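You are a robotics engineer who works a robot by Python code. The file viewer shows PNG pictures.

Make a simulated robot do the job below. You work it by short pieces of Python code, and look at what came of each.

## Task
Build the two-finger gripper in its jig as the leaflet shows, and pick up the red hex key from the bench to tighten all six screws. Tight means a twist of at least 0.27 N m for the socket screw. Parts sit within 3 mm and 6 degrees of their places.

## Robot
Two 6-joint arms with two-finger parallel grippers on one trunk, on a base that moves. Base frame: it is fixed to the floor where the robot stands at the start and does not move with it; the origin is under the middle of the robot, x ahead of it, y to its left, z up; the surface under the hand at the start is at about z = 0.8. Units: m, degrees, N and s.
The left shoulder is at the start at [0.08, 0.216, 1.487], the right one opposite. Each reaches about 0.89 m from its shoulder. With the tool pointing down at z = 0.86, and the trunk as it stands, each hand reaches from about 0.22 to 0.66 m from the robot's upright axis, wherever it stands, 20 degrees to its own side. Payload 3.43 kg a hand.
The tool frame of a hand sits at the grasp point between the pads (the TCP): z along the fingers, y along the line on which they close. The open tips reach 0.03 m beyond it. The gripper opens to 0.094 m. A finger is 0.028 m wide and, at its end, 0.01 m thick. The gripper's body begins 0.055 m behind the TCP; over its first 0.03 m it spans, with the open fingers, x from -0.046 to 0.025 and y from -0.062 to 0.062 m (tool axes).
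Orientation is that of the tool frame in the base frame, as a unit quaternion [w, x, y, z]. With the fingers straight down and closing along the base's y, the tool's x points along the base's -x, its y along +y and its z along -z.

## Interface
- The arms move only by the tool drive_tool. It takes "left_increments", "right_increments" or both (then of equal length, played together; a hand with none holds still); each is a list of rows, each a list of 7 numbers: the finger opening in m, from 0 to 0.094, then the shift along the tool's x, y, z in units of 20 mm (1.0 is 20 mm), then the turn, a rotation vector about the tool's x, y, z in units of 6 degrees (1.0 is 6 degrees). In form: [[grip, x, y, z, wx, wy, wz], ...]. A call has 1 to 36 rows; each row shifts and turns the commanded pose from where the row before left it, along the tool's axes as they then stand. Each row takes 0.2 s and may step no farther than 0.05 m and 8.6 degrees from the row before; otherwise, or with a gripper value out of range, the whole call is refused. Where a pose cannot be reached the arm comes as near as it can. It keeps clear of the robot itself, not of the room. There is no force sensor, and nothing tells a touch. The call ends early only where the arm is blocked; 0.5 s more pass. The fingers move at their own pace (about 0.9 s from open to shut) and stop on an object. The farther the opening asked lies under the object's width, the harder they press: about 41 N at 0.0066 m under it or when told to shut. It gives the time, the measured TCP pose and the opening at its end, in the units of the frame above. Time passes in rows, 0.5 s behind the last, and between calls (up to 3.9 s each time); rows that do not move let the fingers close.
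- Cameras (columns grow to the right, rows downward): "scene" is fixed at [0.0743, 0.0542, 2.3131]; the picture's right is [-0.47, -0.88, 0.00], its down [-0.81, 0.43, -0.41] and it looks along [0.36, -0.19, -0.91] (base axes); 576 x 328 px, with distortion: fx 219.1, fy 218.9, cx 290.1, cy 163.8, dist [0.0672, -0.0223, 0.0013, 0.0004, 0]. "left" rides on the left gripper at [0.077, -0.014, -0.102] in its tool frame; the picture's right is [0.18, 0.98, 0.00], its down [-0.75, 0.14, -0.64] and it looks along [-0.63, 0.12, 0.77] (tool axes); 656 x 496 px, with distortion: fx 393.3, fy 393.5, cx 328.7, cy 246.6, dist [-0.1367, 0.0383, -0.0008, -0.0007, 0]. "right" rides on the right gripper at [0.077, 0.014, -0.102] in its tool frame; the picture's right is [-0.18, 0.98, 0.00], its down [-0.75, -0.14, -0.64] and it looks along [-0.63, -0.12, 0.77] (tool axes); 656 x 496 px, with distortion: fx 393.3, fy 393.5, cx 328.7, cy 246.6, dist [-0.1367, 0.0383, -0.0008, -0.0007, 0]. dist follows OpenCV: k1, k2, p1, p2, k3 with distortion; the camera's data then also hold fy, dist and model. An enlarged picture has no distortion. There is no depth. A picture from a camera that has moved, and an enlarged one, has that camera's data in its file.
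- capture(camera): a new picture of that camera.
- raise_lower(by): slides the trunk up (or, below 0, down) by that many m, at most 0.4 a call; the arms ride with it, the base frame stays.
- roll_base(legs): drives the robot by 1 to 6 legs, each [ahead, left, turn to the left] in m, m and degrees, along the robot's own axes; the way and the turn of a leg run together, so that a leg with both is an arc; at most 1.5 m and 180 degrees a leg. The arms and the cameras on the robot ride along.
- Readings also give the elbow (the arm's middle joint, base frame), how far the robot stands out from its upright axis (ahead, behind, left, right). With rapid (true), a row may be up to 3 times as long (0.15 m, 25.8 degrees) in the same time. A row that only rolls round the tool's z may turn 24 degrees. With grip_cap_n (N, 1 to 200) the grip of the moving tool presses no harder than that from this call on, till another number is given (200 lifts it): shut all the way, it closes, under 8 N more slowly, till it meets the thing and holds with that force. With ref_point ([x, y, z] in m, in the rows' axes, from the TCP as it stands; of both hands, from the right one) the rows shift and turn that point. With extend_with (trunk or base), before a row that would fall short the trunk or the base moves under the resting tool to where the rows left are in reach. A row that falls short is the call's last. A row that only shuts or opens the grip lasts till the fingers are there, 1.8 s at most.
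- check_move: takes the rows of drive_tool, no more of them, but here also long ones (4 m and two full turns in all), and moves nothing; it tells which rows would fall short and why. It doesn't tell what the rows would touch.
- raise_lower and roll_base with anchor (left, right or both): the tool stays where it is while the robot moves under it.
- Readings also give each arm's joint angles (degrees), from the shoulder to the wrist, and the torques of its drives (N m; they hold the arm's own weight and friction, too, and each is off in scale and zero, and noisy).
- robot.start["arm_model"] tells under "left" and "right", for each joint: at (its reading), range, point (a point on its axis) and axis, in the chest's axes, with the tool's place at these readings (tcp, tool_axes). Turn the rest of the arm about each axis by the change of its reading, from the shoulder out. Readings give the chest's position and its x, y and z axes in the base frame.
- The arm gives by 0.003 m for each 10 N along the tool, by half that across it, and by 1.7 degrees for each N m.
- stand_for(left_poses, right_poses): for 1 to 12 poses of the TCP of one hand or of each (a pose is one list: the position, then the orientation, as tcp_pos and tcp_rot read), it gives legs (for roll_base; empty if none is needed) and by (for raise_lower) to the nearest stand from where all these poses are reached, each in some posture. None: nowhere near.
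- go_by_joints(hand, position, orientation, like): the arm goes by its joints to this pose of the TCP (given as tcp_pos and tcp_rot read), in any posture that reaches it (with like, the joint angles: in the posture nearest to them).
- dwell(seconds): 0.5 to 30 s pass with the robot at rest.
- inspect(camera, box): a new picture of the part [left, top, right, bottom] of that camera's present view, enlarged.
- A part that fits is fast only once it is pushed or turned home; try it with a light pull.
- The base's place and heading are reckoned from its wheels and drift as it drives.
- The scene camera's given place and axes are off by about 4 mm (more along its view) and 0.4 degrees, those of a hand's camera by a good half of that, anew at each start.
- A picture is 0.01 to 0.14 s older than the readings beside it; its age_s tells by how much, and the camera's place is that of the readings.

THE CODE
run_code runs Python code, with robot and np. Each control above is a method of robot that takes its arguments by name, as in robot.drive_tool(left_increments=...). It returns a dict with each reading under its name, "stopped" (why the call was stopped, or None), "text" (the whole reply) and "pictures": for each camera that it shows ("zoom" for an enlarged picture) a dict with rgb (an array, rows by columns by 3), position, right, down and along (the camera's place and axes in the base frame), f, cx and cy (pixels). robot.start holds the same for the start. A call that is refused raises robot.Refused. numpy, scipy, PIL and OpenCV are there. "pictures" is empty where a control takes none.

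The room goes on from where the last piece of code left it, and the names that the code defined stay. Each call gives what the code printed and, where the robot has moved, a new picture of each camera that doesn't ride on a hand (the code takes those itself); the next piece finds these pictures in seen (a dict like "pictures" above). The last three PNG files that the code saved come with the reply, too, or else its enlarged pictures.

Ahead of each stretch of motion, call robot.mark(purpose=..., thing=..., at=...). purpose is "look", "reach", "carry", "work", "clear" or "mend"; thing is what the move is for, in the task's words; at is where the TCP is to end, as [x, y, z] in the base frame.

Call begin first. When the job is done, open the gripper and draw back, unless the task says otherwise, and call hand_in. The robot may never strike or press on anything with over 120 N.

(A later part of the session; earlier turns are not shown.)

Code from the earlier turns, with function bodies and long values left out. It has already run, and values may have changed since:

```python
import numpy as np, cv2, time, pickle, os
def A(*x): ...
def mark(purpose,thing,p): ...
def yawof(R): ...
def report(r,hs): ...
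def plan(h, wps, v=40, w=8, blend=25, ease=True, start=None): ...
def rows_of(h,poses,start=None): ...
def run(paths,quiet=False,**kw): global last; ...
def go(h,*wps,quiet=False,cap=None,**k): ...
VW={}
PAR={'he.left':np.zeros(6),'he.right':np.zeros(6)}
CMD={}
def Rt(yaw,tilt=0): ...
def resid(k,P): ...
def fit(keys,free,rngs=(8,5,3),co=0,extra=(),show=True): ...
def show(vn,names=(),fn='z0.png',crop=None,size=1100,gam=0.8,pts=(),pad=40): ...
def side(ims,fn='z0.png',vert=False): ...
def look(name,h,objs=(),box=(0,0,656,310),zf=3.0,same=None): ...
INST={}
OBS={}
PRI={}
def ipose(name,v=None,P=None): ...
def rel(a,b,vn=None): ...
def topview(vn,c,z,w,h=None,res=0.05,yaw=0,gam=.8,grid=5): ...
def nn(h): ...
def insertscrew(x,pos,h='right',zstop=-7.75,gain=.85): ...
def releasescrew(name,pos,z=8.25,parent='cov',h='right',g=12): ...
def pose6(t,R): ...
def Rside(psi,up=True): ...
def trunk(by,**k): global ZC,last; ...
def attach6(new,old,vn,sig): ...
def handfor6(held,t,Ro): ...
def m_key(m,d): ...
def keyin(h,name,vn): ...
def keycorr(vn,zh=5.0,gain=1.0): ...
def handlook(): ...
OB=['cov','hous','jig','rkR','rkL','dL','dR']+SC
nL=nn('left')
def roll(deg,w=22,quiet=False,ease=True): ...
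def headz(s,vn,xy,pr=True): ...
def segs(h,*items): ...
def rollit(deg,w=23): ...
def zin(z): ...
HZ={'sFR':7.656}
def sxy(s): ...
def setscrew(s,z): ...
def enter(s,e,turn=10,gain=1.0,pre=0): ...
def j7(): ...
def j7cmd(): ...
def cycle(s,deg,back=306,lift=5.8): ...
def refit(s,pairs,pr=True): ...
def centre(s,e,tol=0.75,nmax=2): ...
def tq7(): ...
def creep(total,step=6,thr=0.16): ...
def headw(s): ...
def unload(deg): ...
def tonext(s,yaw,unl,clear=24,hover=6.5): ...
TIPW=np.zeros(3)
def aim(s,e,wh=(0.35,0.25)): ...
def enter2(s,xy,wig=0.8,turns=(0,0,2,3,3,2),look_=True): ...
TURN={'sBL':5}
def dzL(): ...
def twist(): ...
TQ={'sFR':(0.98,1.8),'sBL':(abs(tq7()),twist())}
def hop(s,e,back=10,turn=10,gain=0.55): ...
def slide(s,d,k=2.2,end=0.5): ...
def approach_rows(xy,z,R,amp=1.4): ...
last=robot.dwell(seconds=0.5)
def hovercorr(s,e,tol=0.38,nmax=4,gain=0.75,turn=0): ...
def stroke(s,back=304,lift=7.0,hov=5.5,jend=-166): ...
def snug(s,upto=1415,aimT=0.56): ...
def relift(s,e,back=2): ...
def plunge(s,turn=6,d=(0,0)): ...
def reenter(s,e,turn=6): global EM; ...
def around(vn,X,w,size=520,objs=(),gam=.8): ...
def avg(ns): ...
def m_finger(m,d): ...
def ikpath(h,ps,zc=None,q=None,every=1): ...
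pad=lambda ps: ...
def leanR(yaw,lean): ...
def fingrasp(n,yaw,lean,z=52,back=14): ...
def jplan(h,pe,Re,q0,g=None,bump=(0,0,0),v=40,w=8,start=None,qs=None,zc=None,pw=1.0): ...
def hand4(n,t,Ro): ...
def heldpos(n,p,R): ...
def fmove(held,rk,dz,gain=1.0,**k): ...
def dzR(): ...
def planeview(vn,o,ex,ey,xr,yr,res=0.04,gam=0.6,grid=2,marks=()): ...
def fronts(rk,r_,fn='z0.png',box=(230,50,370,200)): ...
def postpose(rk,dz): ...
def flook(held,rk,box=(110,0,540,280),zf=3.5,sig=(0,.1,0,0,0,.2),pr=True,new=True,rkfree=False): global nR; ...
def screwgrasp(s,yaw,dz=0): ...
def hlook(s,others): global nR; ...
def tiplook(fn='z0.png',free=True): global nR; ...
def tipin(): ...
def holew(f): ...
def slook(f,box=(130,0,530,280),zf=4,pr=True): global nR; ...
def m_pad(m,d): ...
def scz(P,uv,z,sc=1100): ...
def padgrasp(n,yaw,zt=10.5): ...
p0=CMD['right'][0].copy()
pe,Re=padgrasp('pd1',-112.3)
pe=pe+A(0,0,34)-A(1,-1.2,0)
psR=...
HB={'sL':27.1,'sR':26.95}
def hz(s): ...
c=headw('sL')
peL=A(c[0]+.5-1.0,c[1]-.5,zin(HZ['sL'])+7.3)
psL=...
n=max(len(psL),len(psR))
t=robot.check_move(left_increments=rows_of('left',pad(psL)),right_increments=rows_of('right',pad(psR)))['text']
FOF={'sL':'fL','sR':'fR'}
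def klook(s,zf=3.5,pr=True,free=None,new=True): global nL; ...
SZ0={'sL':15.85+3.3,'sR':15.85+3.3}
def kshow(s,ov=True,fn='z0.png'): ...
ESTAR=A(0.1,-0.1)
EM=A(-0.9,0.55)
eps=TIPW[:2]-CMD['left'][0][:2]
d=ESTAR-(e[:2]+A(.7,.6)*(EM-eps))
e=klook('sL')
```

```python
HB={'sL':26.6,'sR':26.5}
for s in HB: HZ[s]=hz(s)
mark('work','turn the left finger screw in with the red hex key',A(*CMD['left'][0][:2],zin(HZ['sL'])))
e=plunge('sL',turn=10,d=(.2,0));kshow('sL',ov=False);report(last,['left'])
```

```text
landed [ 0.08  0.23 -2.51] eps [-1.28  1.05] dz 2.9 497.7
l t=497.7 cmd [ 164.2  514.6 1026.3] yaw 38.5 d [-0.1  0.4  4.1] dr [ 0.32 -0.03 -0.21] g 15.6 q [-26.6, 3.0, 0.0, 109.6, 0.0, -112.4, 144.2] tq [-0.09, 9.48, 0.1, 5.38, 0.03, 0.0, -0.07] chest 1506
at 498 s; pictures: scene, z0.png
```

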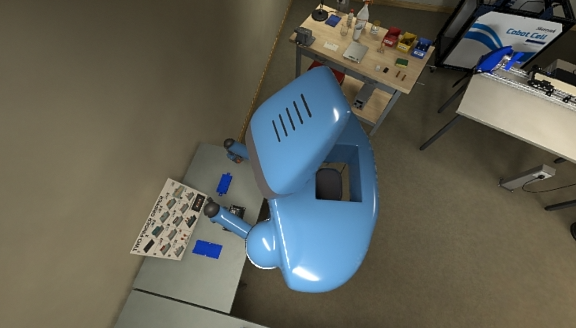

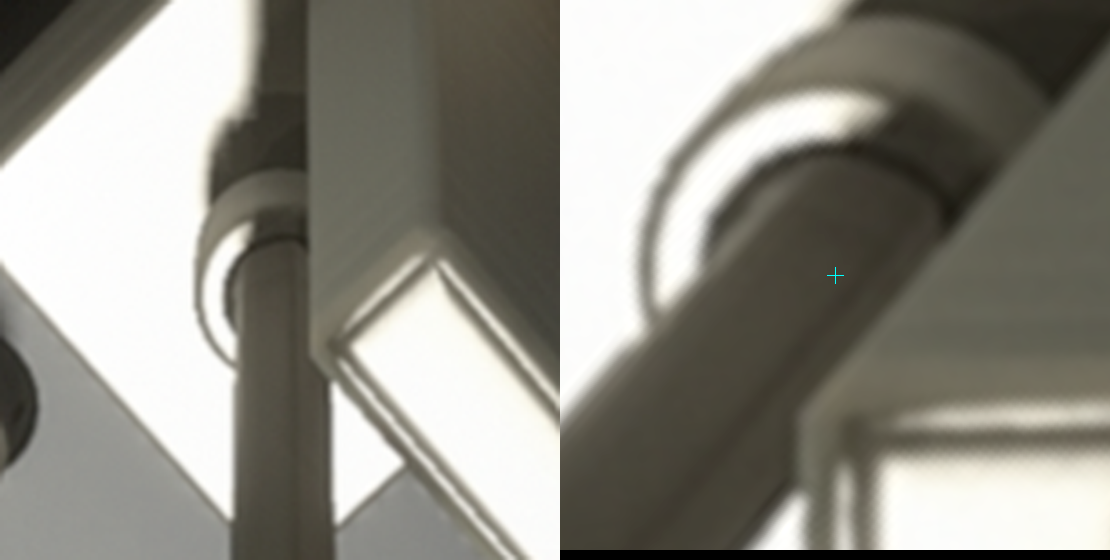

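```python
svp={k:PAR[k].copy() for k in('p.hous','p.fL','p.fR','p.sL','p.sR')}
for s,f,vr in(('sL','fL','R299'),('sR','fR','R307')):
    vl='L309';PAR['p.'+s]=A(0,0,19.15,0,0,0);PRI['p.'+s]=(PAR['p.'+s].copy(),A(.6,.6,2,0,0,0));PRI['p.'+f]=(PAR['p.'+f].copy(),A(.6,.5,.3,0,0,.7))
    for v_ in(vr,vl): PRI['d.'+v_]=(PAR['d.'+v_].copy(),A(.7,.7,.3,.03,.03,.1))
    VW[vr]['skip'][f]=('up',);sd={v_:PAR['d.'+v_].copy() for v_ in(vr,vl)}
    fit([(v_,o) for v_ in(vr,vl) for o in(f,s)],['d.'+vr,'d.'+vl,'p.'+f,'p.'+s],rngs=(8,5,4,3))
    ims=[around(v_,headw(s)-A(0,0,4),13,objs=[f,s],size=520) for v_ in(vr,vl)];side(ims,'z0.png' if s=='sL' else 'z1.png')
    for v_ in sd: PAR['d.'+v_]=sd[v_]
for k in svp: PAR[k]=svp[k]
```

```text
R299/fL 15/16 0.81; R299/sL 28/36 0.22; L309/fL 54/54 0.29; L309/sL 29/29 0.18
d.R299 [ 0.58 -2.08  0.49 -0.03 -0.13  0.19] +- [0.41 0.36 0.27 0.03 0.03 0.1 ]
d.L309 [-1.78  0.16  2.6   0.24 -0.12  0.01] +- [0.39 0.36 0.27 0.03 0.03 0.1 ]
p.fL [ 2.92  0.82 19.76  0.    0.    0.52] +- [0.39 0.35 0.26 0.   0.   0.22]
p.sL [-0.04 -0.23 19.16  0.    0.    0.  ] +- [0.05 0.06 0.11 0.   0.   0.  ]
R307/fR 18/20 0.57; R307/sR 30/44 0.20; L309/fR 42/42 0.70; L309/sR 43/45 0.18
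d.R307 [ 0.49 -1.25  0.49  0.23 -0.03  0.09] +- [0.4  0.36 0.27 0.03 0.03 0.1 ]
d.L309 [-1.87  0.33  2.79  0.24 -0.12  0.  ] +- [0.39 0.37 0.27 0.03 0.03 0.1 ]
p.fR [ 0.91 -0.64 19.38  0.    0.   -0.06] +- [0.39 0.35 0.25 0.   0.   0.2 ]
p.sR [ 0.03  0.18 19.37  0.    0.    0.  ] +- [0.04 0.05 0.1  0.   0.   0.  ]
at 498 s; pictures: z0.png, z1.png
```

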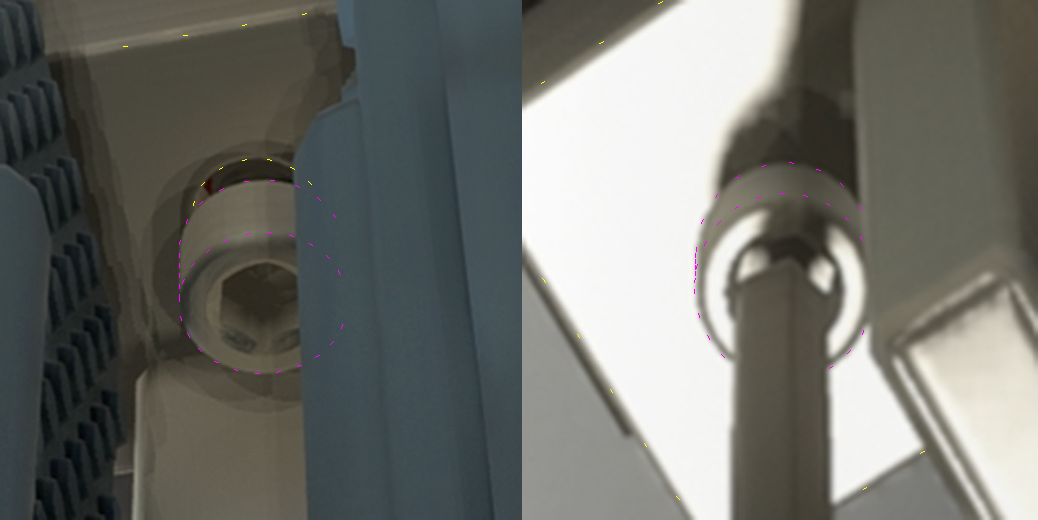

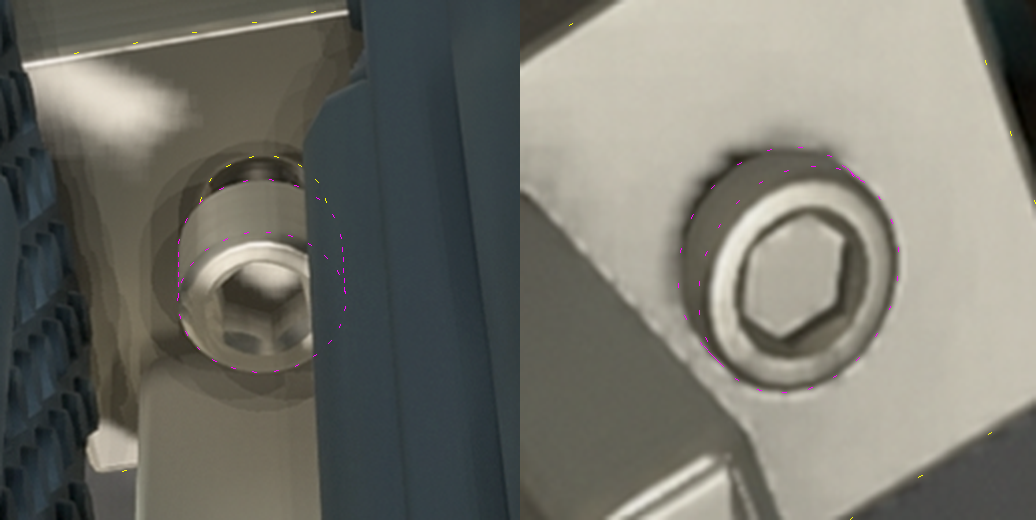

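```python
def stroke(s,back=304,lift=7.0,hov=5.5,jend=-166):
    deg=j7cmd()-jend;TURN[s]+=deg;HZ[s]=hz(s)
    p=CMD['left'][0].copy();p[2]=zin(HZ[s])
    run({'left':segs('left',rollit(deg),dict(p=p+A(0,0,lift),n=2,ease=False),rollit(-back),dict(p=p+A(0,0,hov),n=1,ease=False))},quiet=True)
    e=klook(s,pr=False)
    print('turned %.0f'%TURN[s],'hover',np.round(e,2),'eps',np.round(TIPW[:2]-CMD['left'][0][:2],2),'key',np.round(PAR['p.keyL'][:2],2),'fL',np.round(PAR['p.fL'][[0,1,5]],2),'fR',np.round(PAR['p.fR'][[0,1,5]],2),'s',np.round(PAR['p.'+s][:2],2),last['t'],last['stopped'])
    TURN[s]-=back-300
    return e
EM=A(-1.1,0.75);ESTAR=A(0.05,0.05)
e=stroke('sL',jend=-138);kshow('sL',fn='z1.png')
e=reenter('sL',e);kshow('sL',ov=False)
```

```text
turned 293 hover [0.39 1.16 1.79] eps [-0.9   1.45] key [0.39 0.01] fL [2.56 1.09 0.56] fR [ 1.22 -0.42 -0.08] s [ 0.04 -0.26] 504.7 None
   landed [ 0.2   0.45 -2.27] eps [-0.82  1.42] dz 3.4 505.9
at 506 s; pictures: scene, z1.png, z0.png
```

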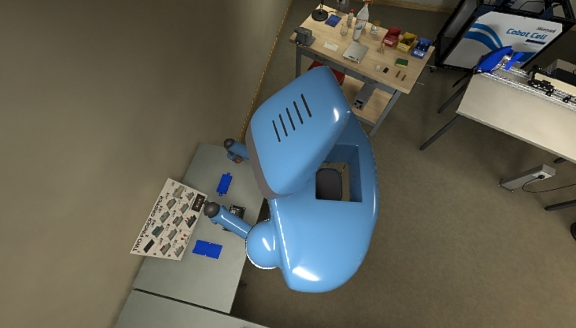

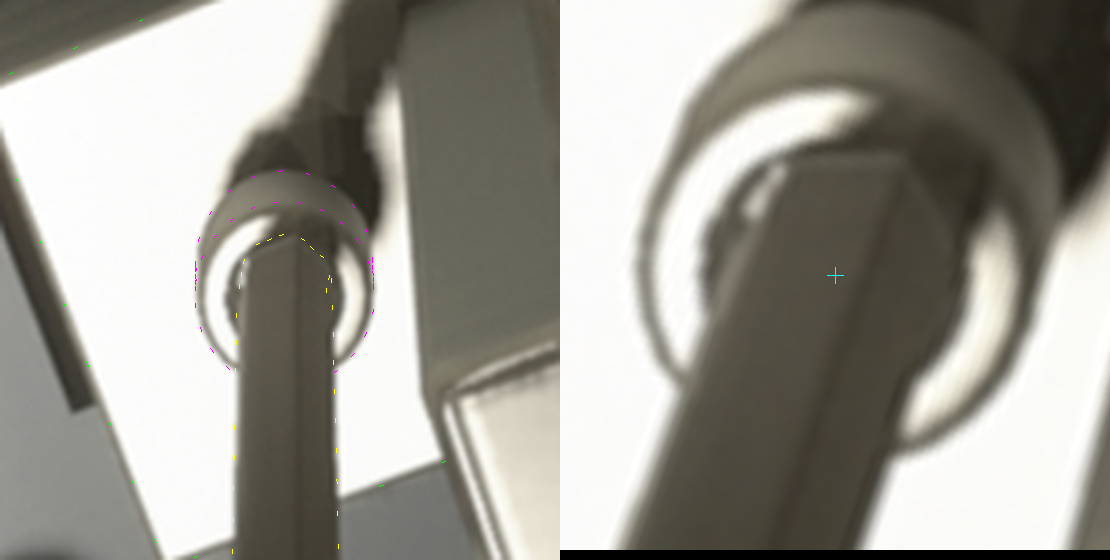

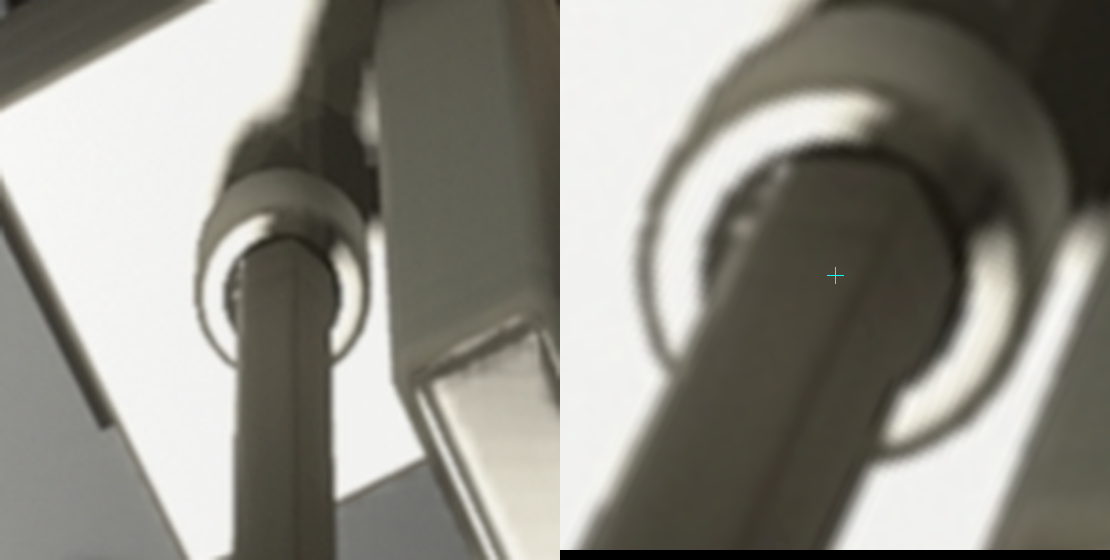

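```python
EM=A(-0.95,1.2);ESTAR=A(0.15,0.25)
for i in range(3):
    e=stroke('sL',jend=-138);assert abs(tq7())<.2
    e=reenter('sL',e);kshow('sL',ov=False)
print(TURN)
```

```text
turned 593 hover [0.8  0.98 2.32] eps [-0.54  1.57] key [ 0.36 -0.03] fL [ 2.98  1.1  -0.63] fR [ 1.31 -0.34  0.28] s [-0.15  0.03] 512.8 None
   hover [-0.01 -0.3   1.65] eps [-0.85  0.76] 513.3
   landed [ 0.09  0.36 -2.26] eps [-1.06  1.24] dz 3.0 514.5
turned 892 hover [0.04 1.17 2.05] eps [-0.93  1.73] key [0.35 0.03] fL [ 2.78  1.22 -0.15] fR [ 1.34 -0.11  0.3 ] s [-0.09 -0.07] 521.5 None
   landed [ 0.14  0.49 -2.31] eps [-0.79  1.39] dz 3.4 522.7
turned 1193 hover [ 0.23 -0.08  2.32] eps [-0.84  0.86] key [ 0.26 -0.04] fL [2.85 1.32 0.38] fR [1.33 0.06 0.44] s [-0.14 -0.08] 529.9 None
   landed [ 0.13  0.4  -2.34] eps [-0.66  1.05] dz 3.0 531.0
{'sBL': 1447.02, 'sFL': 1446.0, 'sBR': 1444.82, 'sL': np.float64(1194.6), 'sR': 0}
at 531 s; pictures: scene, z0.png
```

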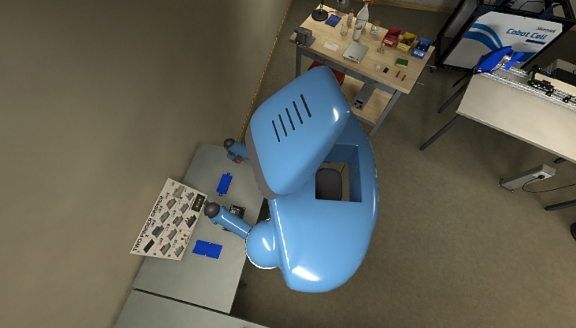

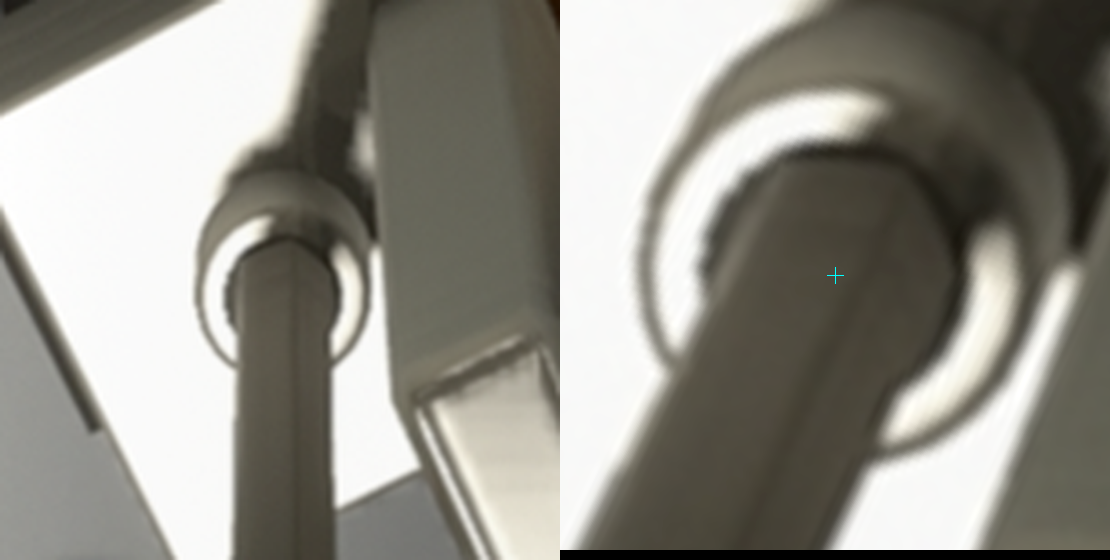

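```python
mark('work','tighten the left finger screw with the red hex key',CMD['left'][0])
snug('sL',1412);report(last,['left'])
HZ['sL']=hz('sL');e=klook('sL');kshow('sL',ov=False);show(nL,['cov','fL','fR','sR'],fn='z1.png',size=1000)
```

```text
[(1412, -0.04, np.float64(-0.5)), (1432.0, -0.2, -0.3, 15.6, 534.6), (1447.1, -0.53, 0.1, 15.6, 535.4), (1451.1, -0.55, 0.3, 15.6, 535.9), (1455.1, -0.55, 0.7, 15.7, 536.6), (1459.1, -0.9, 1.4, 16.3, 537.2)]
l t=537.2 cmd [ 163.7  513.2 1023.6] yaw 149.4 d [-0.8  2.7  2.8] dr [ 0.26 -0.32  1.62] g 16.3 q [-26.4, 2.6, 0.0, 109.6, 0.2, -111.8, -103.1] tq [-1.1, 8.66, 0.33, 6.33, 0.28, -0.2, -0.9] chest 1506
  cov 69 0.67; jig 76 0.21; sFL 38 1.34; sBL 45 1.38; fR 2 0.78; fL 44 0.95; sL 36 0.47; keyL 55 0.82
  tip-head [-0.76 -0.11 -2.03] tip-cmd [  -1.37    1.29 -137.55] screw [-0.43  0.99 15.91] hous [ 0.08  0.12 -0.94] key [   0.24    0.13 -140.55    0.11   -0.26    0.86] fL [ 2.93  0.7  -3.16] fR [ 1.37 -0.13  0.54]
at 537 s; pictures: scene, z0.png, z1.png
```

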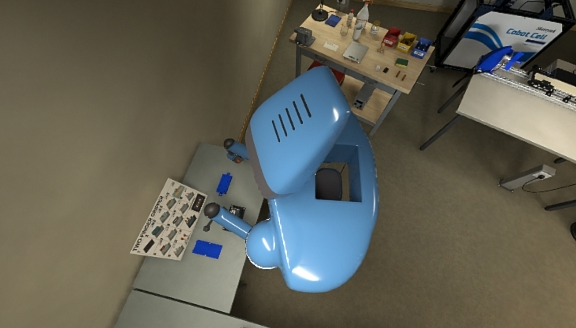

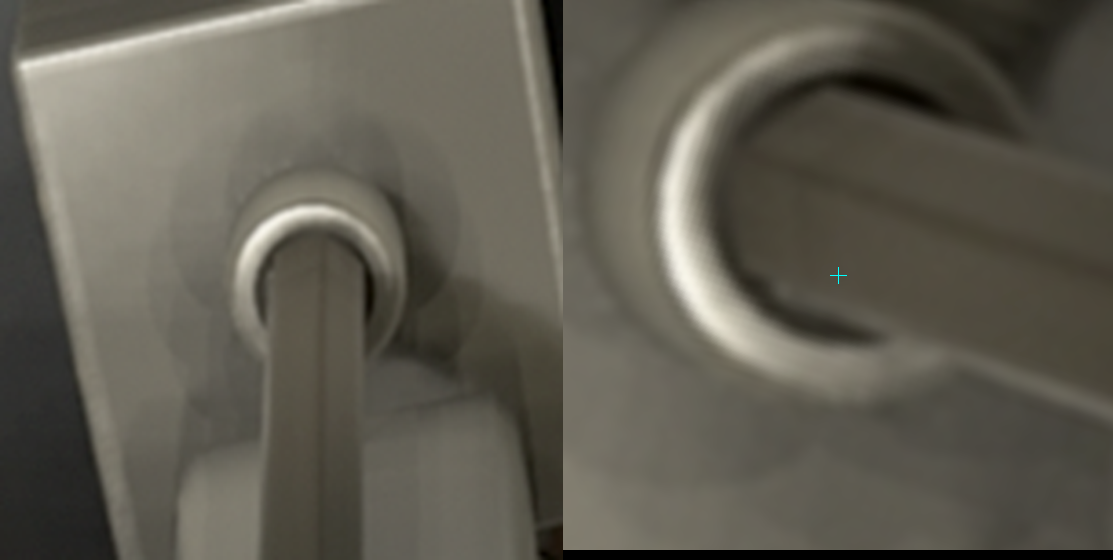

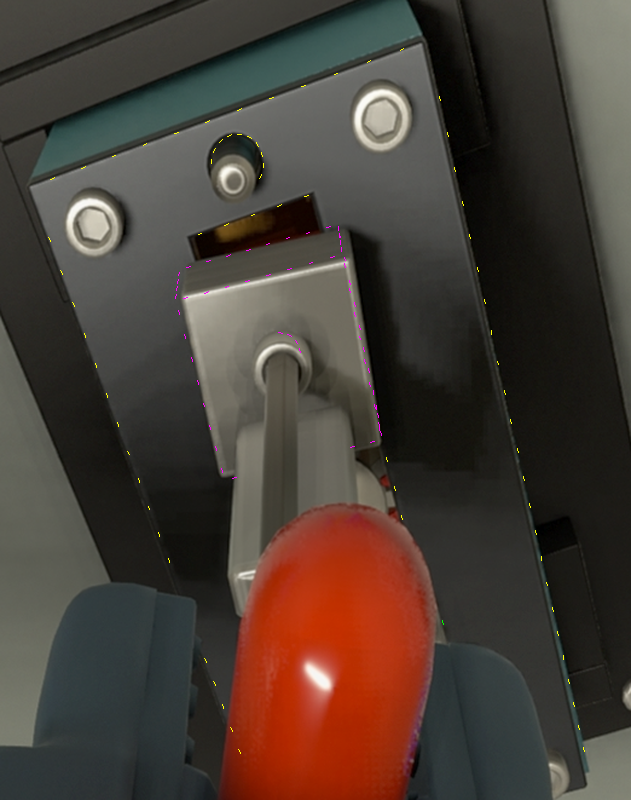

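```python
def fpose(f,vn=None,pr=True,sig=(1,1,0,0,0,3)):
    vn=vn or nL;PRI['p.'+f]=(PAR['p.'+f].copy(),A(*sig));fit([(vn,f)],['p.'+f],rngs=(14,9,5,3),co=15,show=False)
    r=rel(f,'hous');k=(vn,f)
    if pr: print(f,'in housing',np.round(r,2),len(OBS[k]['idx']),round(float(np.median(abs(resid(k,PAR)))),2))
    return r
fpose('fL');im1=show(nL,['fL'],fn=None,size=600)
go('left',dict(turn=[0,0,7],w=24),ease=False)
e=klook('sL');fpose('fL');side([im1,show(nL,['fL'],fn=None,size=600)])
th,Rh=ipose('hous');planeview(nL,th+Rh@A(0,0,75.6),Rh[:,0],Rh[:,1],(-50,-10),(-18,18),res=.05,gam=.8).save('z1.png')
```

```text
fL in housing [-32.44  -0.22  59.67   0.    -0.   173.47] 52 0.5
l t=537.7 cmd [ 163.7  513.2 1023.6] yaw 156.4 d [-0.3  3.   2.7] dr [ 0.05 -0.34 -0.17] g 15.6 q [-26.3, 2.7, 0.0, 109.4, 0.4, -112.0, -98.0] tq [-0.3, 9.03, 0.39, 6.7, -0.14, -0.04, -0.15] chest 1506
  cov 66 0.34; jig 70 0.14; sFL 43 1.57; sBL 42 1.56; fL 43 0.71; sL 38 0.52; keyL 63 0.85
  tip-head [-0.94 -1.78 -2.26] tip-cmd [  -0.46    0.99 -137.78] screw [-0.79 -0.03 15.91] hous [ 0.11  0.52 -0.4 ] key [   0.26    0.01 -140.55    0.02   -0.27    0.85] fL [ 2.3   0.4  -5.43] fR [ 1.37 -0.13  0.54]
fL in housing [-32.02  -0.65  59.67  -0.    -0.   174.64] 43 0.71
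at 538 s; pictures: scene, z0.png, z1.png
```

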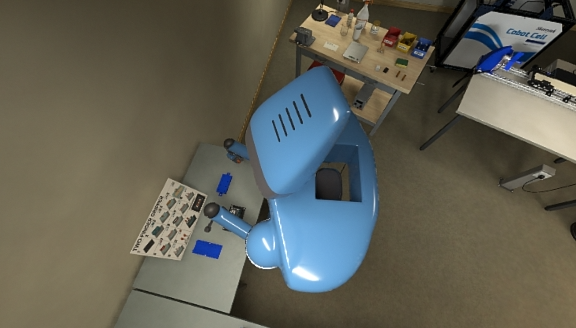

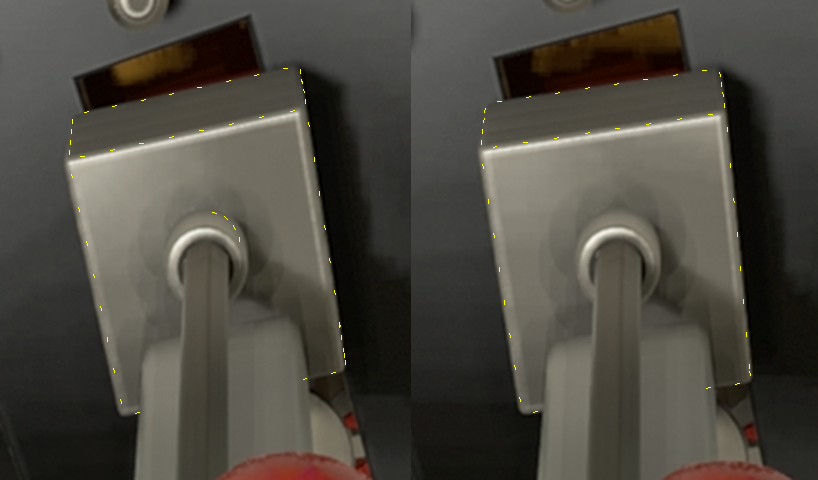

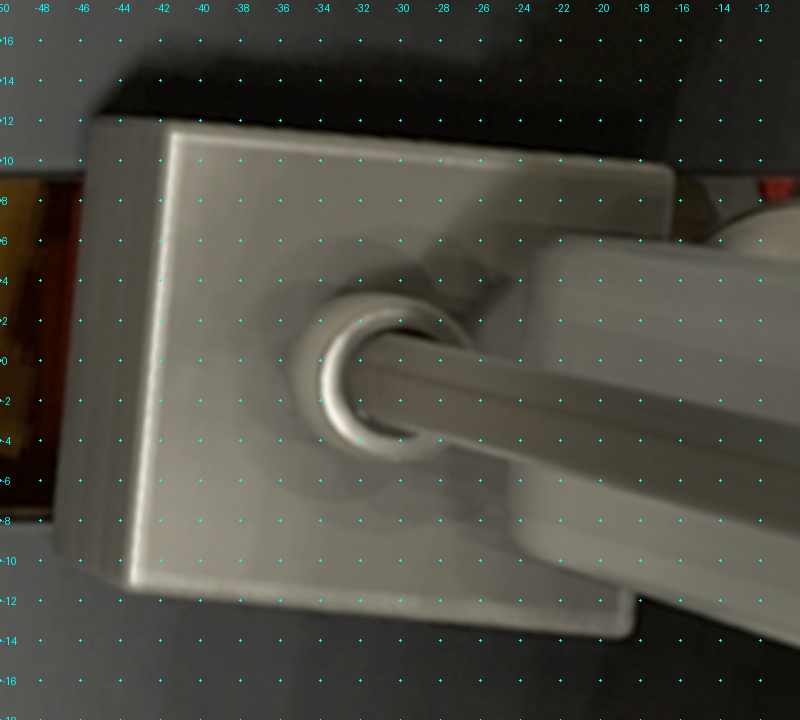

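```python
mark('work','square the left finger again with the red hex key',CMD['left'][0])
def backstep(f,s,deg):
    go('left',dict(turn=[0,0,deg],w=24),ease=False,quiet=True);T=tq7();tw=twist()
    klook(s,pr=False);r=fpose(f,pr=False);print('back',deg,'tq',T,'twist %.1f'%tw,'finger',np.round(r[[0,1,5]],2),'hous',np.round(PAR['p.hous'][[0,1,5]],2),'key yaw in hand',round(PAR['p.keyL'][5],2),last['t']);return r,T
r,T=backstep('fL','sL',7)
if T<.1: r,T=backstep('fL','sL',3)
th,Rh=ipose('hous');planeview(nL,th+Rh@A(0,0,75.6),Rh[:,0],Rh[:,1],(-50,-10),(-18,18),res=.05,gam=.8).save('z1.png')
```

```text
back 7 tq -0.04 twist -0.5 finger [-32.52  -0.56 177.38] hous [ 0.24  0.52 -0.41] key yaw in hand 0.44 538.2
back 3 tq -0.1 twist -0.6 finger [-33.01  -0.97 177.75] hous [0.54 0.92 0.05] key yaw in hand 0.44 539.0
at 539 s; pictures: scene, z1.png
```

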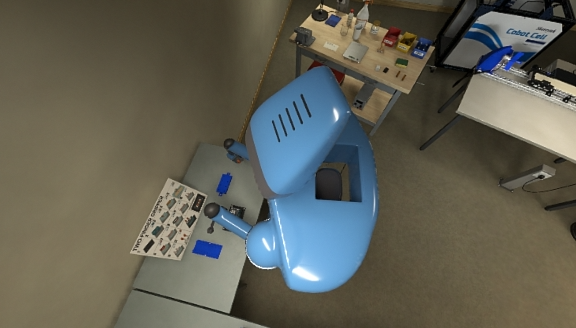

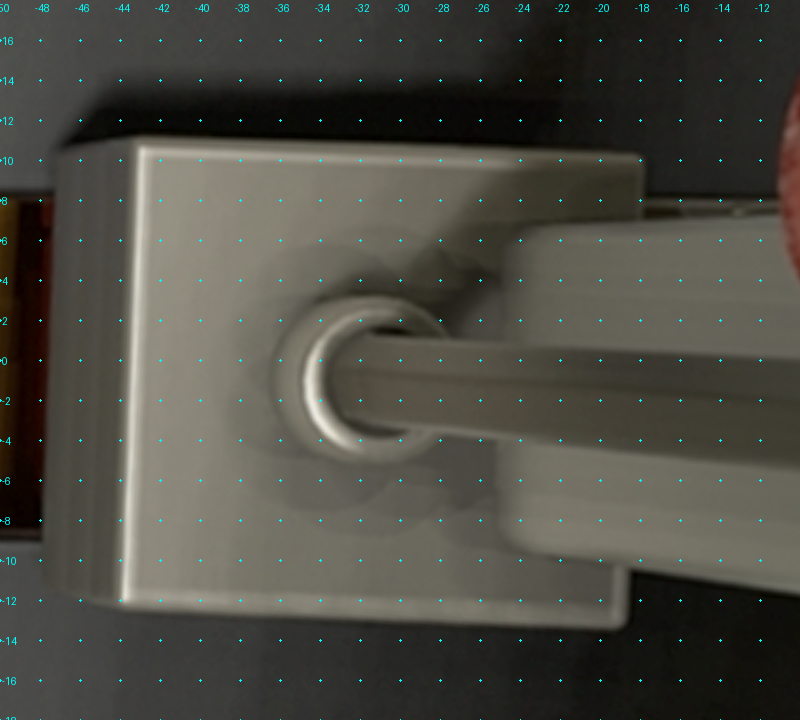

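```python
TQ['sL']=(0.9,1.4)
PAR['p.hous'][[0,1,5]]=(0.15,0.45,-0.3);PAR['p.fR']=A(1.3,-.2,19.5,0,0,.3)
c=headw('sR');p0=CMD['left'][0].copy();pe=A(c[0]+.9,c[1]-.7,zin(HZ['sR'])+6.6);print(c,pe)
tr=(0-yawof(CMD['left'][1]))%360
ps=segs('left',dict(p=p0+A(0,0,7),n=2,ease=False),dict(wps=[dict(p=A(159,528,1036),turn=[0,0,tr*.17],v=12,w=20),dict(p=A(174,543,1036),turn=[0,0,tr*.19],w=20),dict(p=A(220,545,1036),turn=[0,0,tr*.36],w=20),dict(p=A(232,530,1036),turn=[0,0,tr*.17],w=20),dict(p=pe,turn=[0,0,tr*.11],v=8,w=20)],blend=15))
print([np.round(p[0]).astype(int).tolist() for p in ps]);ikpath('left',ps)
mark('carry','red hex key to the screw in the right finger',pe)
run({'left':ps},rapid=True)
e=klook('sR');e=klook('sR',new=False);kshow('sR');show(nL,['cov','fL','fR','sBR','sFR','sR','keyL'],fn='z1.png',size=1000)
```

```text
[225.8168 516.2698 891.3161] [ 226.7168  515.5698 1032.76  ]
[[164, 513, 1027], [164, 513, 1031], [163, 516, 1032], [161, 522, 1034], [162, 530, 1036], [169, 538, 1036], [179, 543, 1036], [192, 544, 1036], [204, 544, 1036], [216, 544, 1036], [225, 539, 1036], [230, 530, 1036], [229, 523, 1034], [228, 518, 1033], [227, 516, 1033]]
left 15 worst 0 min [ -35.7    2.8    0.   101.8    0.  -113.3  -87.5] max [ -25.8   10.3    0.   109.9    0.  -112.   115. ] maxstep [ 2.  1.  0.  2.  0.  1. 21.]
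l t=542.3 cmd [ 226.7  515.6 1032.8] yaw -0.0 d [-0.2  2.   1.9] dr [-0.01 -0.62 -0.44] g 15.5 q [-35.2, 6.6, 0.0, 106.4, 0.6, -112.9, 114.3] tq [0.12, 11.37, 0.25, 6.68, 0.0, -0.02, -0.07] chest 1506
  cov 64 1.06; jig 46 0.31; sFR 45 0.46; sBR 42 1.39; fR 56 0.40; fL 4 0.32; sR 36 0.27; keyL 69 0.73
  tip-head [ 1.09 -0.82  3.9 ] tip-cmd [  -0.22   -0.65 -137.55] screw [ 0.05 -0.12 19.15] hous [-0.04  0.05  0.04] key [   0.28    0.18 -140.55    0.14   -0.27    0.52] fL [ 3.45  0.73 -2.14] fR [ 1.02 -0.39 -0.12]
  cov 64 1.07; jig 46 0.27; sFR 44 0.48; sBR 42 1.38; fR 56 0.40; fL 4 0.31; sR 36 0.25; keyL 72 0.64
  tip-head [ 1.9  -0.63  3.91] tip-cmd [   0.58   -0.48 -137.53] screw [ 0.06 -0.12 19.15] hous [-0.05  0.03  0.05] key [   1.09    0.37 -140.55    0.2    -0.58    0.47] fL [ 3.47  0.73 -2.11] fR [ 1.01 -0.4  -0.2 ]
at 542 s; pictures: scene, z0.png, z1.png
```

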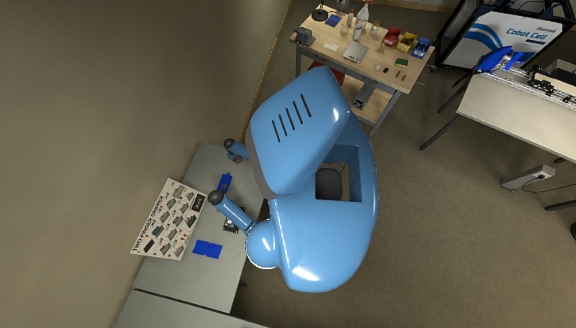

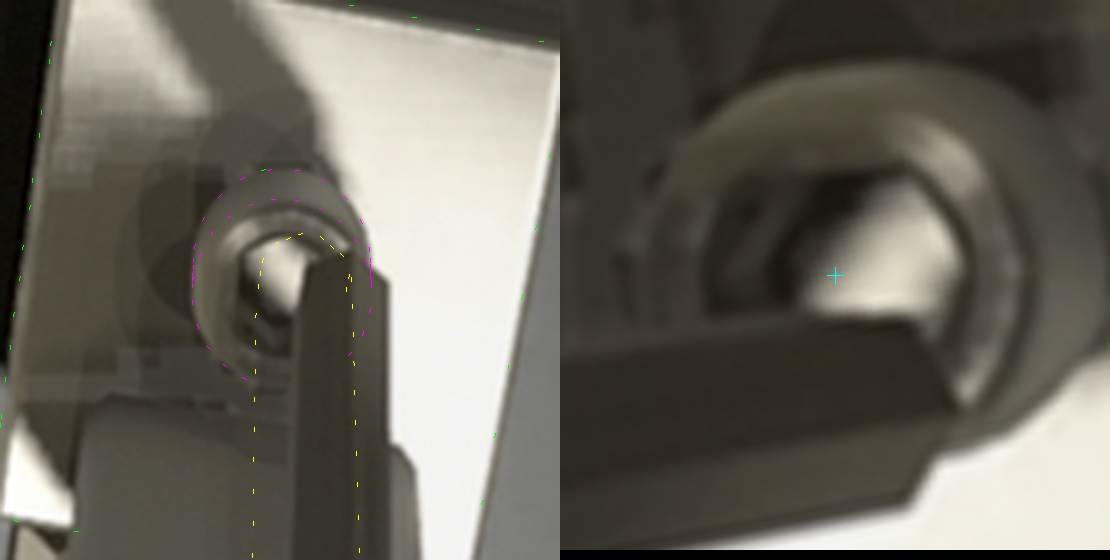

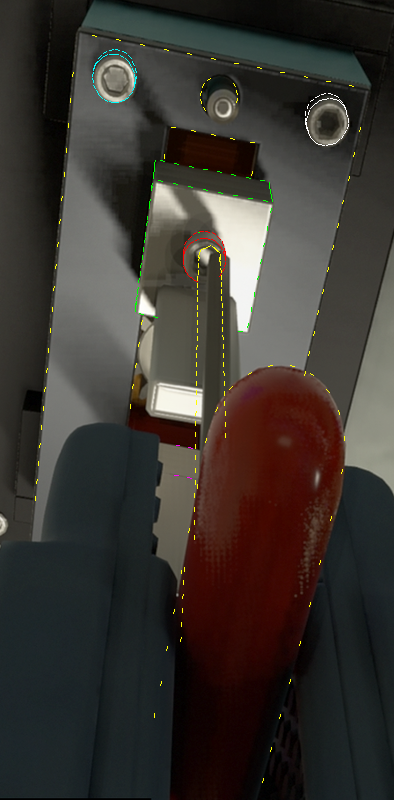

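```python
PAR['p.keyL']=A(.2,-1.7,-140.55,-.68,-.2,.45)
e=klook('sR',new=False);e=klook('sR',new=False);kshow('sR')
```

```text
cov 64 1.06; jig 45 0.29; sFR 44 0.47; sBR 42 1.37; fR 56 0.47; fL 4 0.31; sR 35 0.21; keyL 89 0.74
  tip-head [ 1.41 -2.52  3.93] tip-cmd [   0.07   -2.36 -137.52] screw [ 0.06 -0.1  19.15] hous [-0.05  0.03  0.06] key [   0.6    -1.51 -140.55   -0.56   -0.39    0.42] fL [ 3.48  0.73 -2.07] fR [ 1.   -0.41 -0.2 ]
  cov 64 1.06; jig 45 0.28; sFR 45 0.46; sBR 42 1.36; fR 56 0.47; fL 4 0.30; sR 34 0.20; keyL 89 0.72
  tip-head [ 1.45 -2.51  3.92] tip-cmd [   0.12   -2.34 -137.52] screw [ 0.05 -0.1  19.15] hous [-0.04  0.03  0.06] key [   0.63   -1.5  -140.55   -0.55   -0.4     0.45] fL [ 3.48  0.73 -2.04] fR [ 1.   -0.41 -0.21]
at 542 s; pictures: z0.png
```

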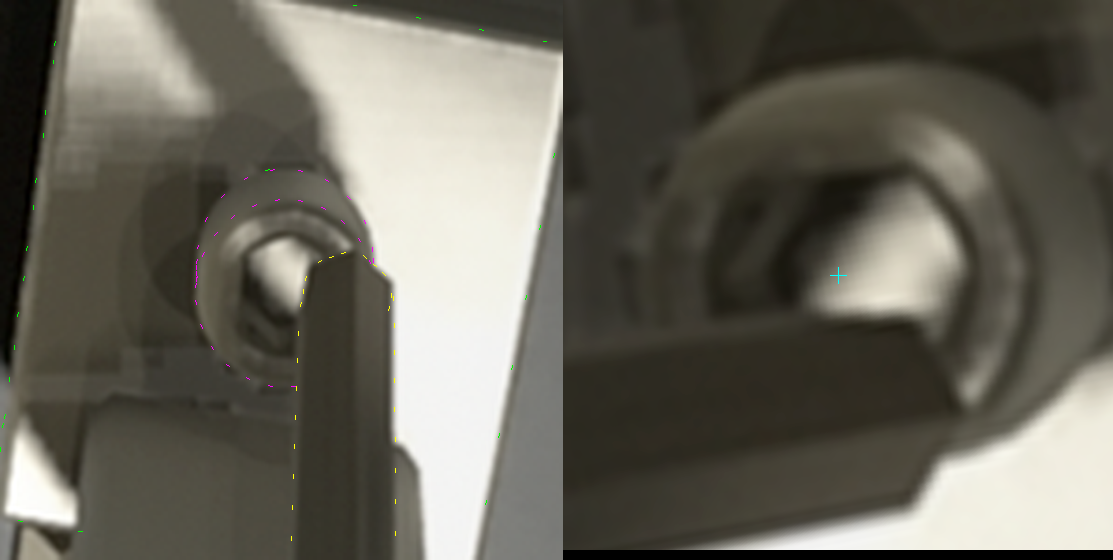

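```python
ESTAR=A(0.25,0.05)
go('left',dict(p=CMD['left'][0]+A(-1.0,2.2,-1.5),turn=[0,0,3],n=3),ease=False)
e=klook('sR');kshow('sR')
```

```text
l t=543.4 cmd [ 225.7  517.8 1031.3] yaw 3.0 d [-1.7  1.1  2.5] dr [ 0.17 -0.42 -0.51] g 15.5 q [-35.0, 6.7, 0.0, 106.0, 0.3, -112.3, 116.9] tq [-0.36, 11.13, 0.53, 6.5, -0.05, 0.08, 0.03] chest 1506
  cov 66 1.05; jig 48 0.27; sFR 44 0.56; sBR 42 1.35; fR 56 0.64; fL 6 0.20; sR 41 0.31; keyL 91 0.75
  tip-head [-0.13  1.38  2.6 ] tip-cmd [  -0.43   -0.65 -137.34] screw [ 0.06 -0.14 19.15] hous [0.02 0.03 0.06] key [   0.6    -1.52 -140.55   -0.57   -0.41    0.32] fL [ 3.54  0.73 -2.04] fR [ 0.95 -0.36 -0.16]
at 543 s; pictures: scene, z0.png
```

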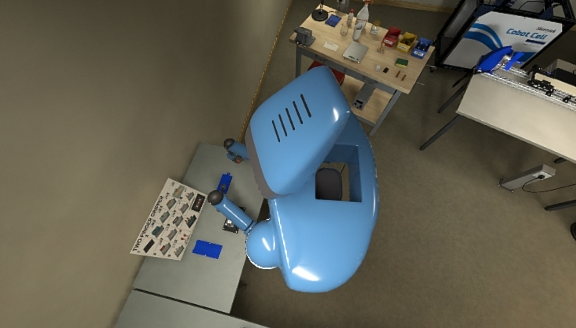

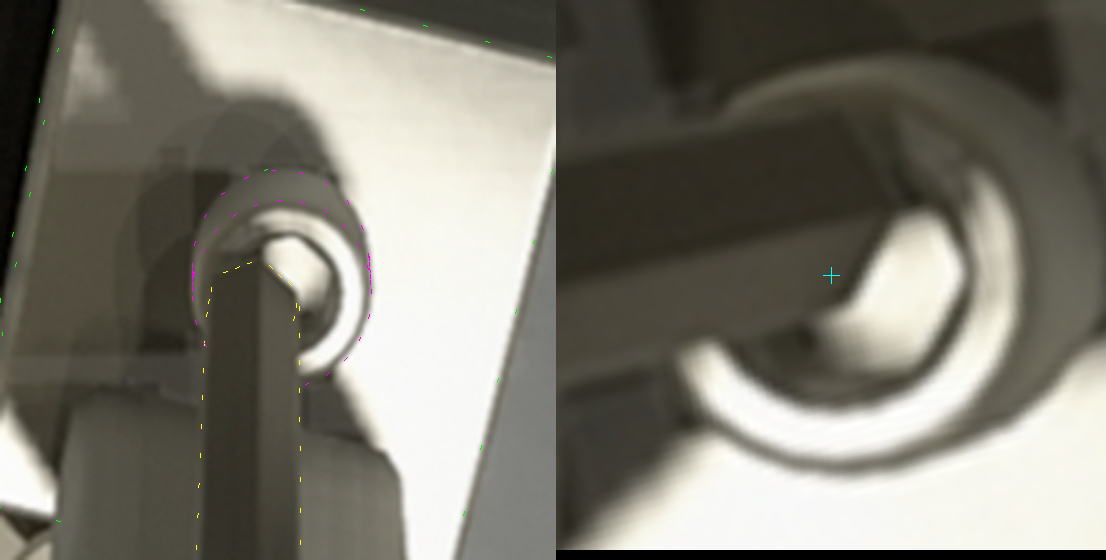

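```python
EM=A(-0.3,-1.0)
e=reenter('sR',e,turn=10);kshow('sR',ov=False);print(np.round(PAR['p.keyL'],2),np.round(PAR['p.fR'],2),CMD['left'][0],headw('sR'))
```

```text
hover [0.56 0.52 1.89] eps [-0.09 -0.45] 543.9
   landed [ 0.39 -0.1  -1.9 ] eps [-0.63 -0.88] dz 3.3 545.3
[   0.71   -1.46 -140.55   -0.54   -0.44    0.23] [ 0.31 -0.4  19.5   0.    0.   -0.37] [ 225.778   516.5727 1026.16  ] [224.7575 515.7976 891.2944]
at 545 s; pictures: scene, z0.png
```

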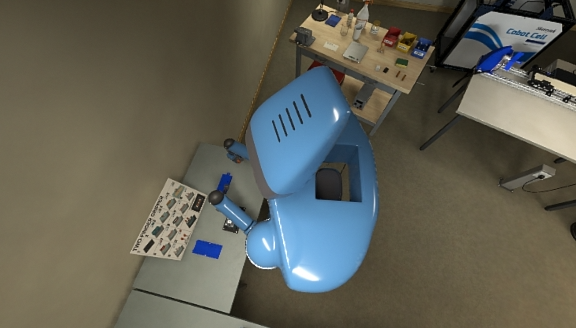

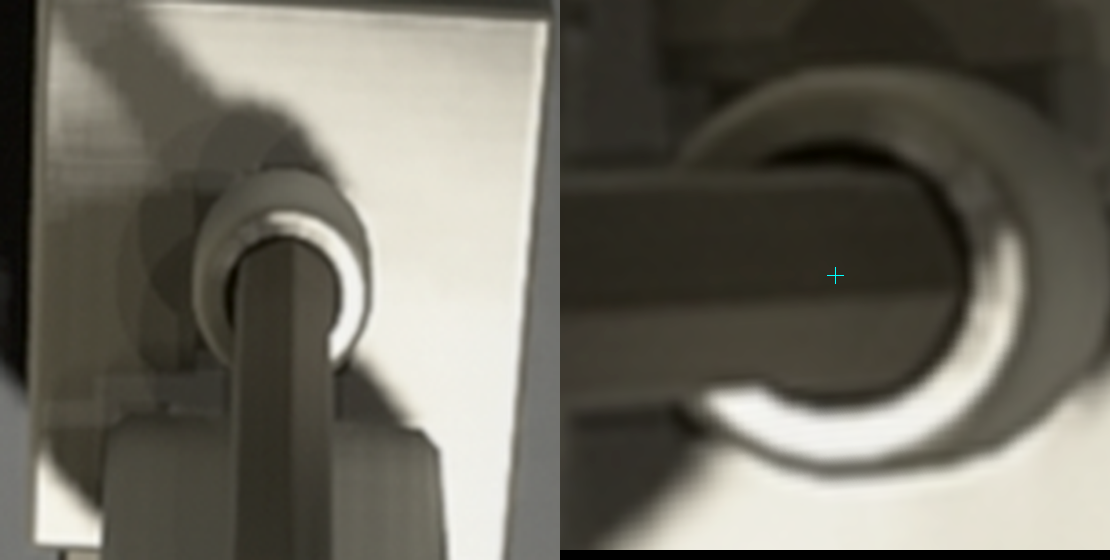

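```python
go('left',dict(p=CMD['left'][0]+A(2.3,-1.1,0),turn=[0,0,-16],n=2),ease=False,quiet=True);TURN['sR']+=16
def stroke(s,back=304,lift=7.0,hov=5.3,jend=-166):
    deg=j7cmd()-jend;TURN[s]+=deg;HZ[s]=hz(s)
    p=CMD['left'][0].copy();p[2]=zin(HZ[s])
    run({'left':segs('left',rollit(deg),dict(p=p+A(0,0,lift),n=2,ease=False),rollit(-back),dict(p=p+A(0,0,hov),n=1,ease=False))},quiet=True)
    e=klook(s,pr=False)
    best=None
    for y in(-2,-1,0,1,2):      # find the key's lean afresh
        k=PAR['p.keyL'].copy();PAR['p.keyL']=A(.3,y,-140.55,y*.39,-.25,.4);PRI['p.keyL']=(PAR['p.keyL'].copy(),A(.4,.6,0,.3,.2,.5))
        fit([(nL,'keyL')],['p.keyL'],rngs=(4,3),show=False);o=OBS[(nL,'keyL')];sc_=np.sum(o['w']**2*np.exp(-resid((nL,'keyL'),PAR)**2/2))
        if best is None or sc_>best[0]: best=(sc_,PAR['p.keyL'].copy())
    PAR['p.keyL']=best[1];e=klook(s,pr=False,new=False)
    print('turned %.0f'%TURN[s],'hover',np.round(e,2),'eps',np.round(TIPW[:2]-CMD['left'][0][:2],2),'key',np.round(PAR['p.keyL'][:2],2),'fL',np.round(PAR['p.fL'][[0,1,5]],2),'fR',np.round(PAR['p.fR'][[0,1,5]],2),'s',np.round(PAR['p.'+s][:2],2),last['t'],last['stopped'])
    TURN[s]-=back-300
    return e
PAR['p.fR'][0]=1.5
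e=stroke('sR');kshow('sR');show(nL,['cov','fL','fR','sBR','sFR','sR','keyL'],fn='z1.png',size=1000)
```

```text
turned 284 hover [ 0.58 -0.88  2.51] eps [-0.3  -0.37] key [ 0.32 -0.42] fL [ 3.16 -0.2  -1.58] fR [ 2.84 -0.52 -2.67] s [0.05 0.24] 553.1 None
at 553 s; pictures: scene, z0.png, z1.png
```

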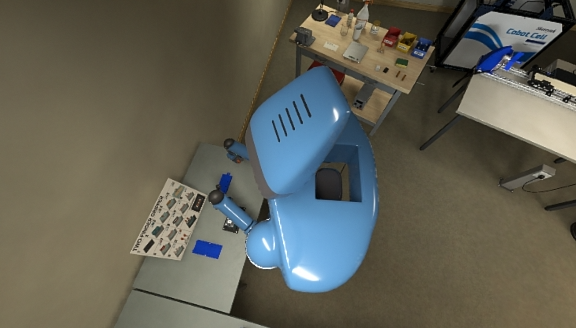

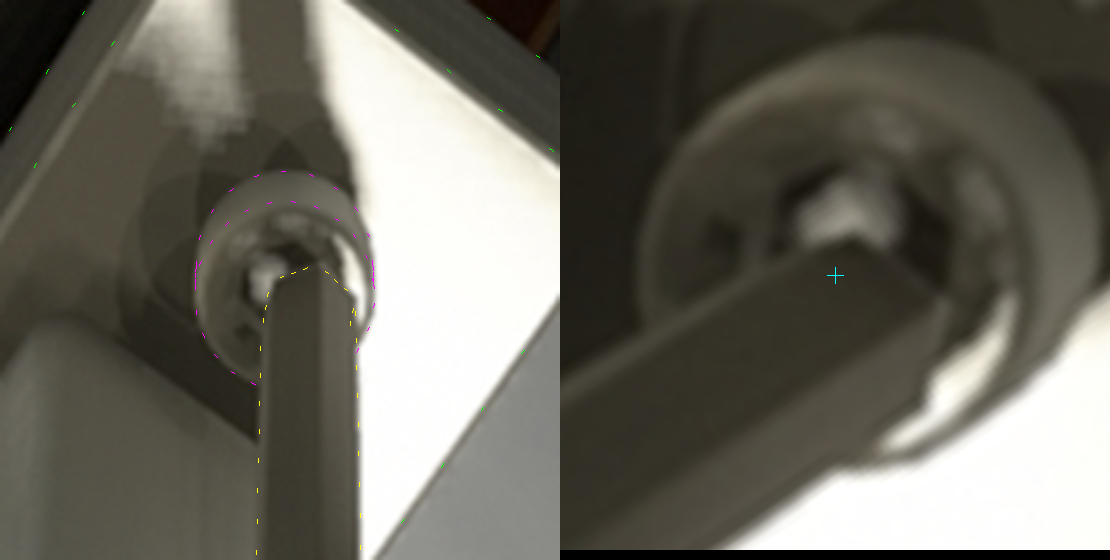

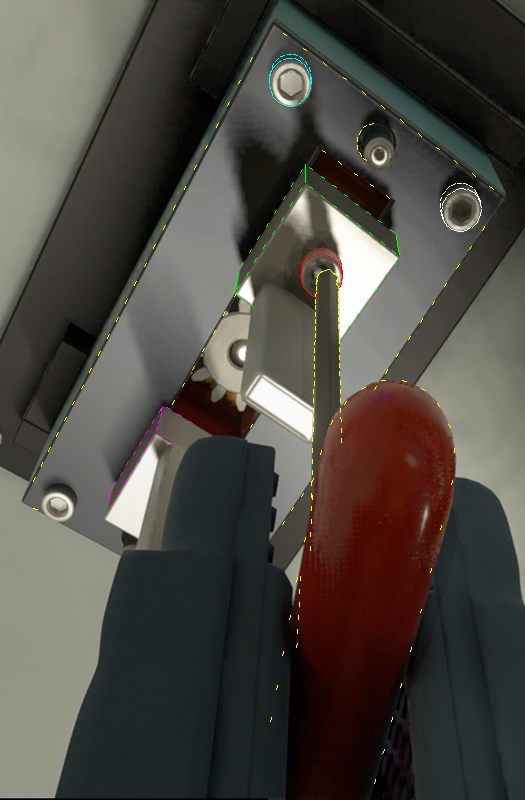

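```python
EM=A(-0.45,0.25);ESTAR=A(0.25,0.05)
e=reenter('sR',e)
for i in range(3):
    e=stroke('sR');assert abs(tq7())<.2
    e=reenter('sR',e);kshow('sR',ov=False)
print(TURN)
```

```text
landed [ 0.33 -0.06 -1.94] eps [-0.4  -0.18] dz 3.9 554.3
turned 584 hover [-0.54  0.3   2.97] eps [-1.09  0.4 ] key [ 0.46 -0.23] fL [ 2.97 -0.06 -0.93] fR [ 2.93 -0.38 -3.27] s [0.08 0.28] 561.5 None
   hover [-0.57  0.44  3.02] eps [-1.63  0.62] 562.0
   hover [-0.31 -0.33  2.79] eps [-1.93 -0.08] 562.6
   landed [ 0.35  0.09 -2.27] eps [-1.18  0.17] dz 3.1 563.8
turned 884 hover [0.05 0.3  3.47] eps [-0.9   0.28] key [ 0.28 -0.2 ] fL [2.56 0.32 1.79] fR [ 3.87 -0.17 -4.49] s [-0.06 -0.05] 571.0 None
   landed [ 0.34  0.19 -1.65] eps [-0.9   0.38] dz 3.8 572.2
turned 1184 hover [ 0.14 -0.71  3.86] eps [-0.61 -0.47] key [ 0.28 -0.16] fL [2.43 0.55 2.88] fR [ 4.21 -0.29 -4.42] s [0.01 0.14] 579.4 None
   landed [ 0.27  0.18 -2.14] eps [-0.78 -0.03] dz 3.4 580.5
{'sBL': 1447.02, 'sFL': 1446.0, 'sBR': 1444.82, 'sL': 1459.08, 'sR': np.float64(1186.3000000000002)}
at 580 s; pictures: scene, z0.png
```

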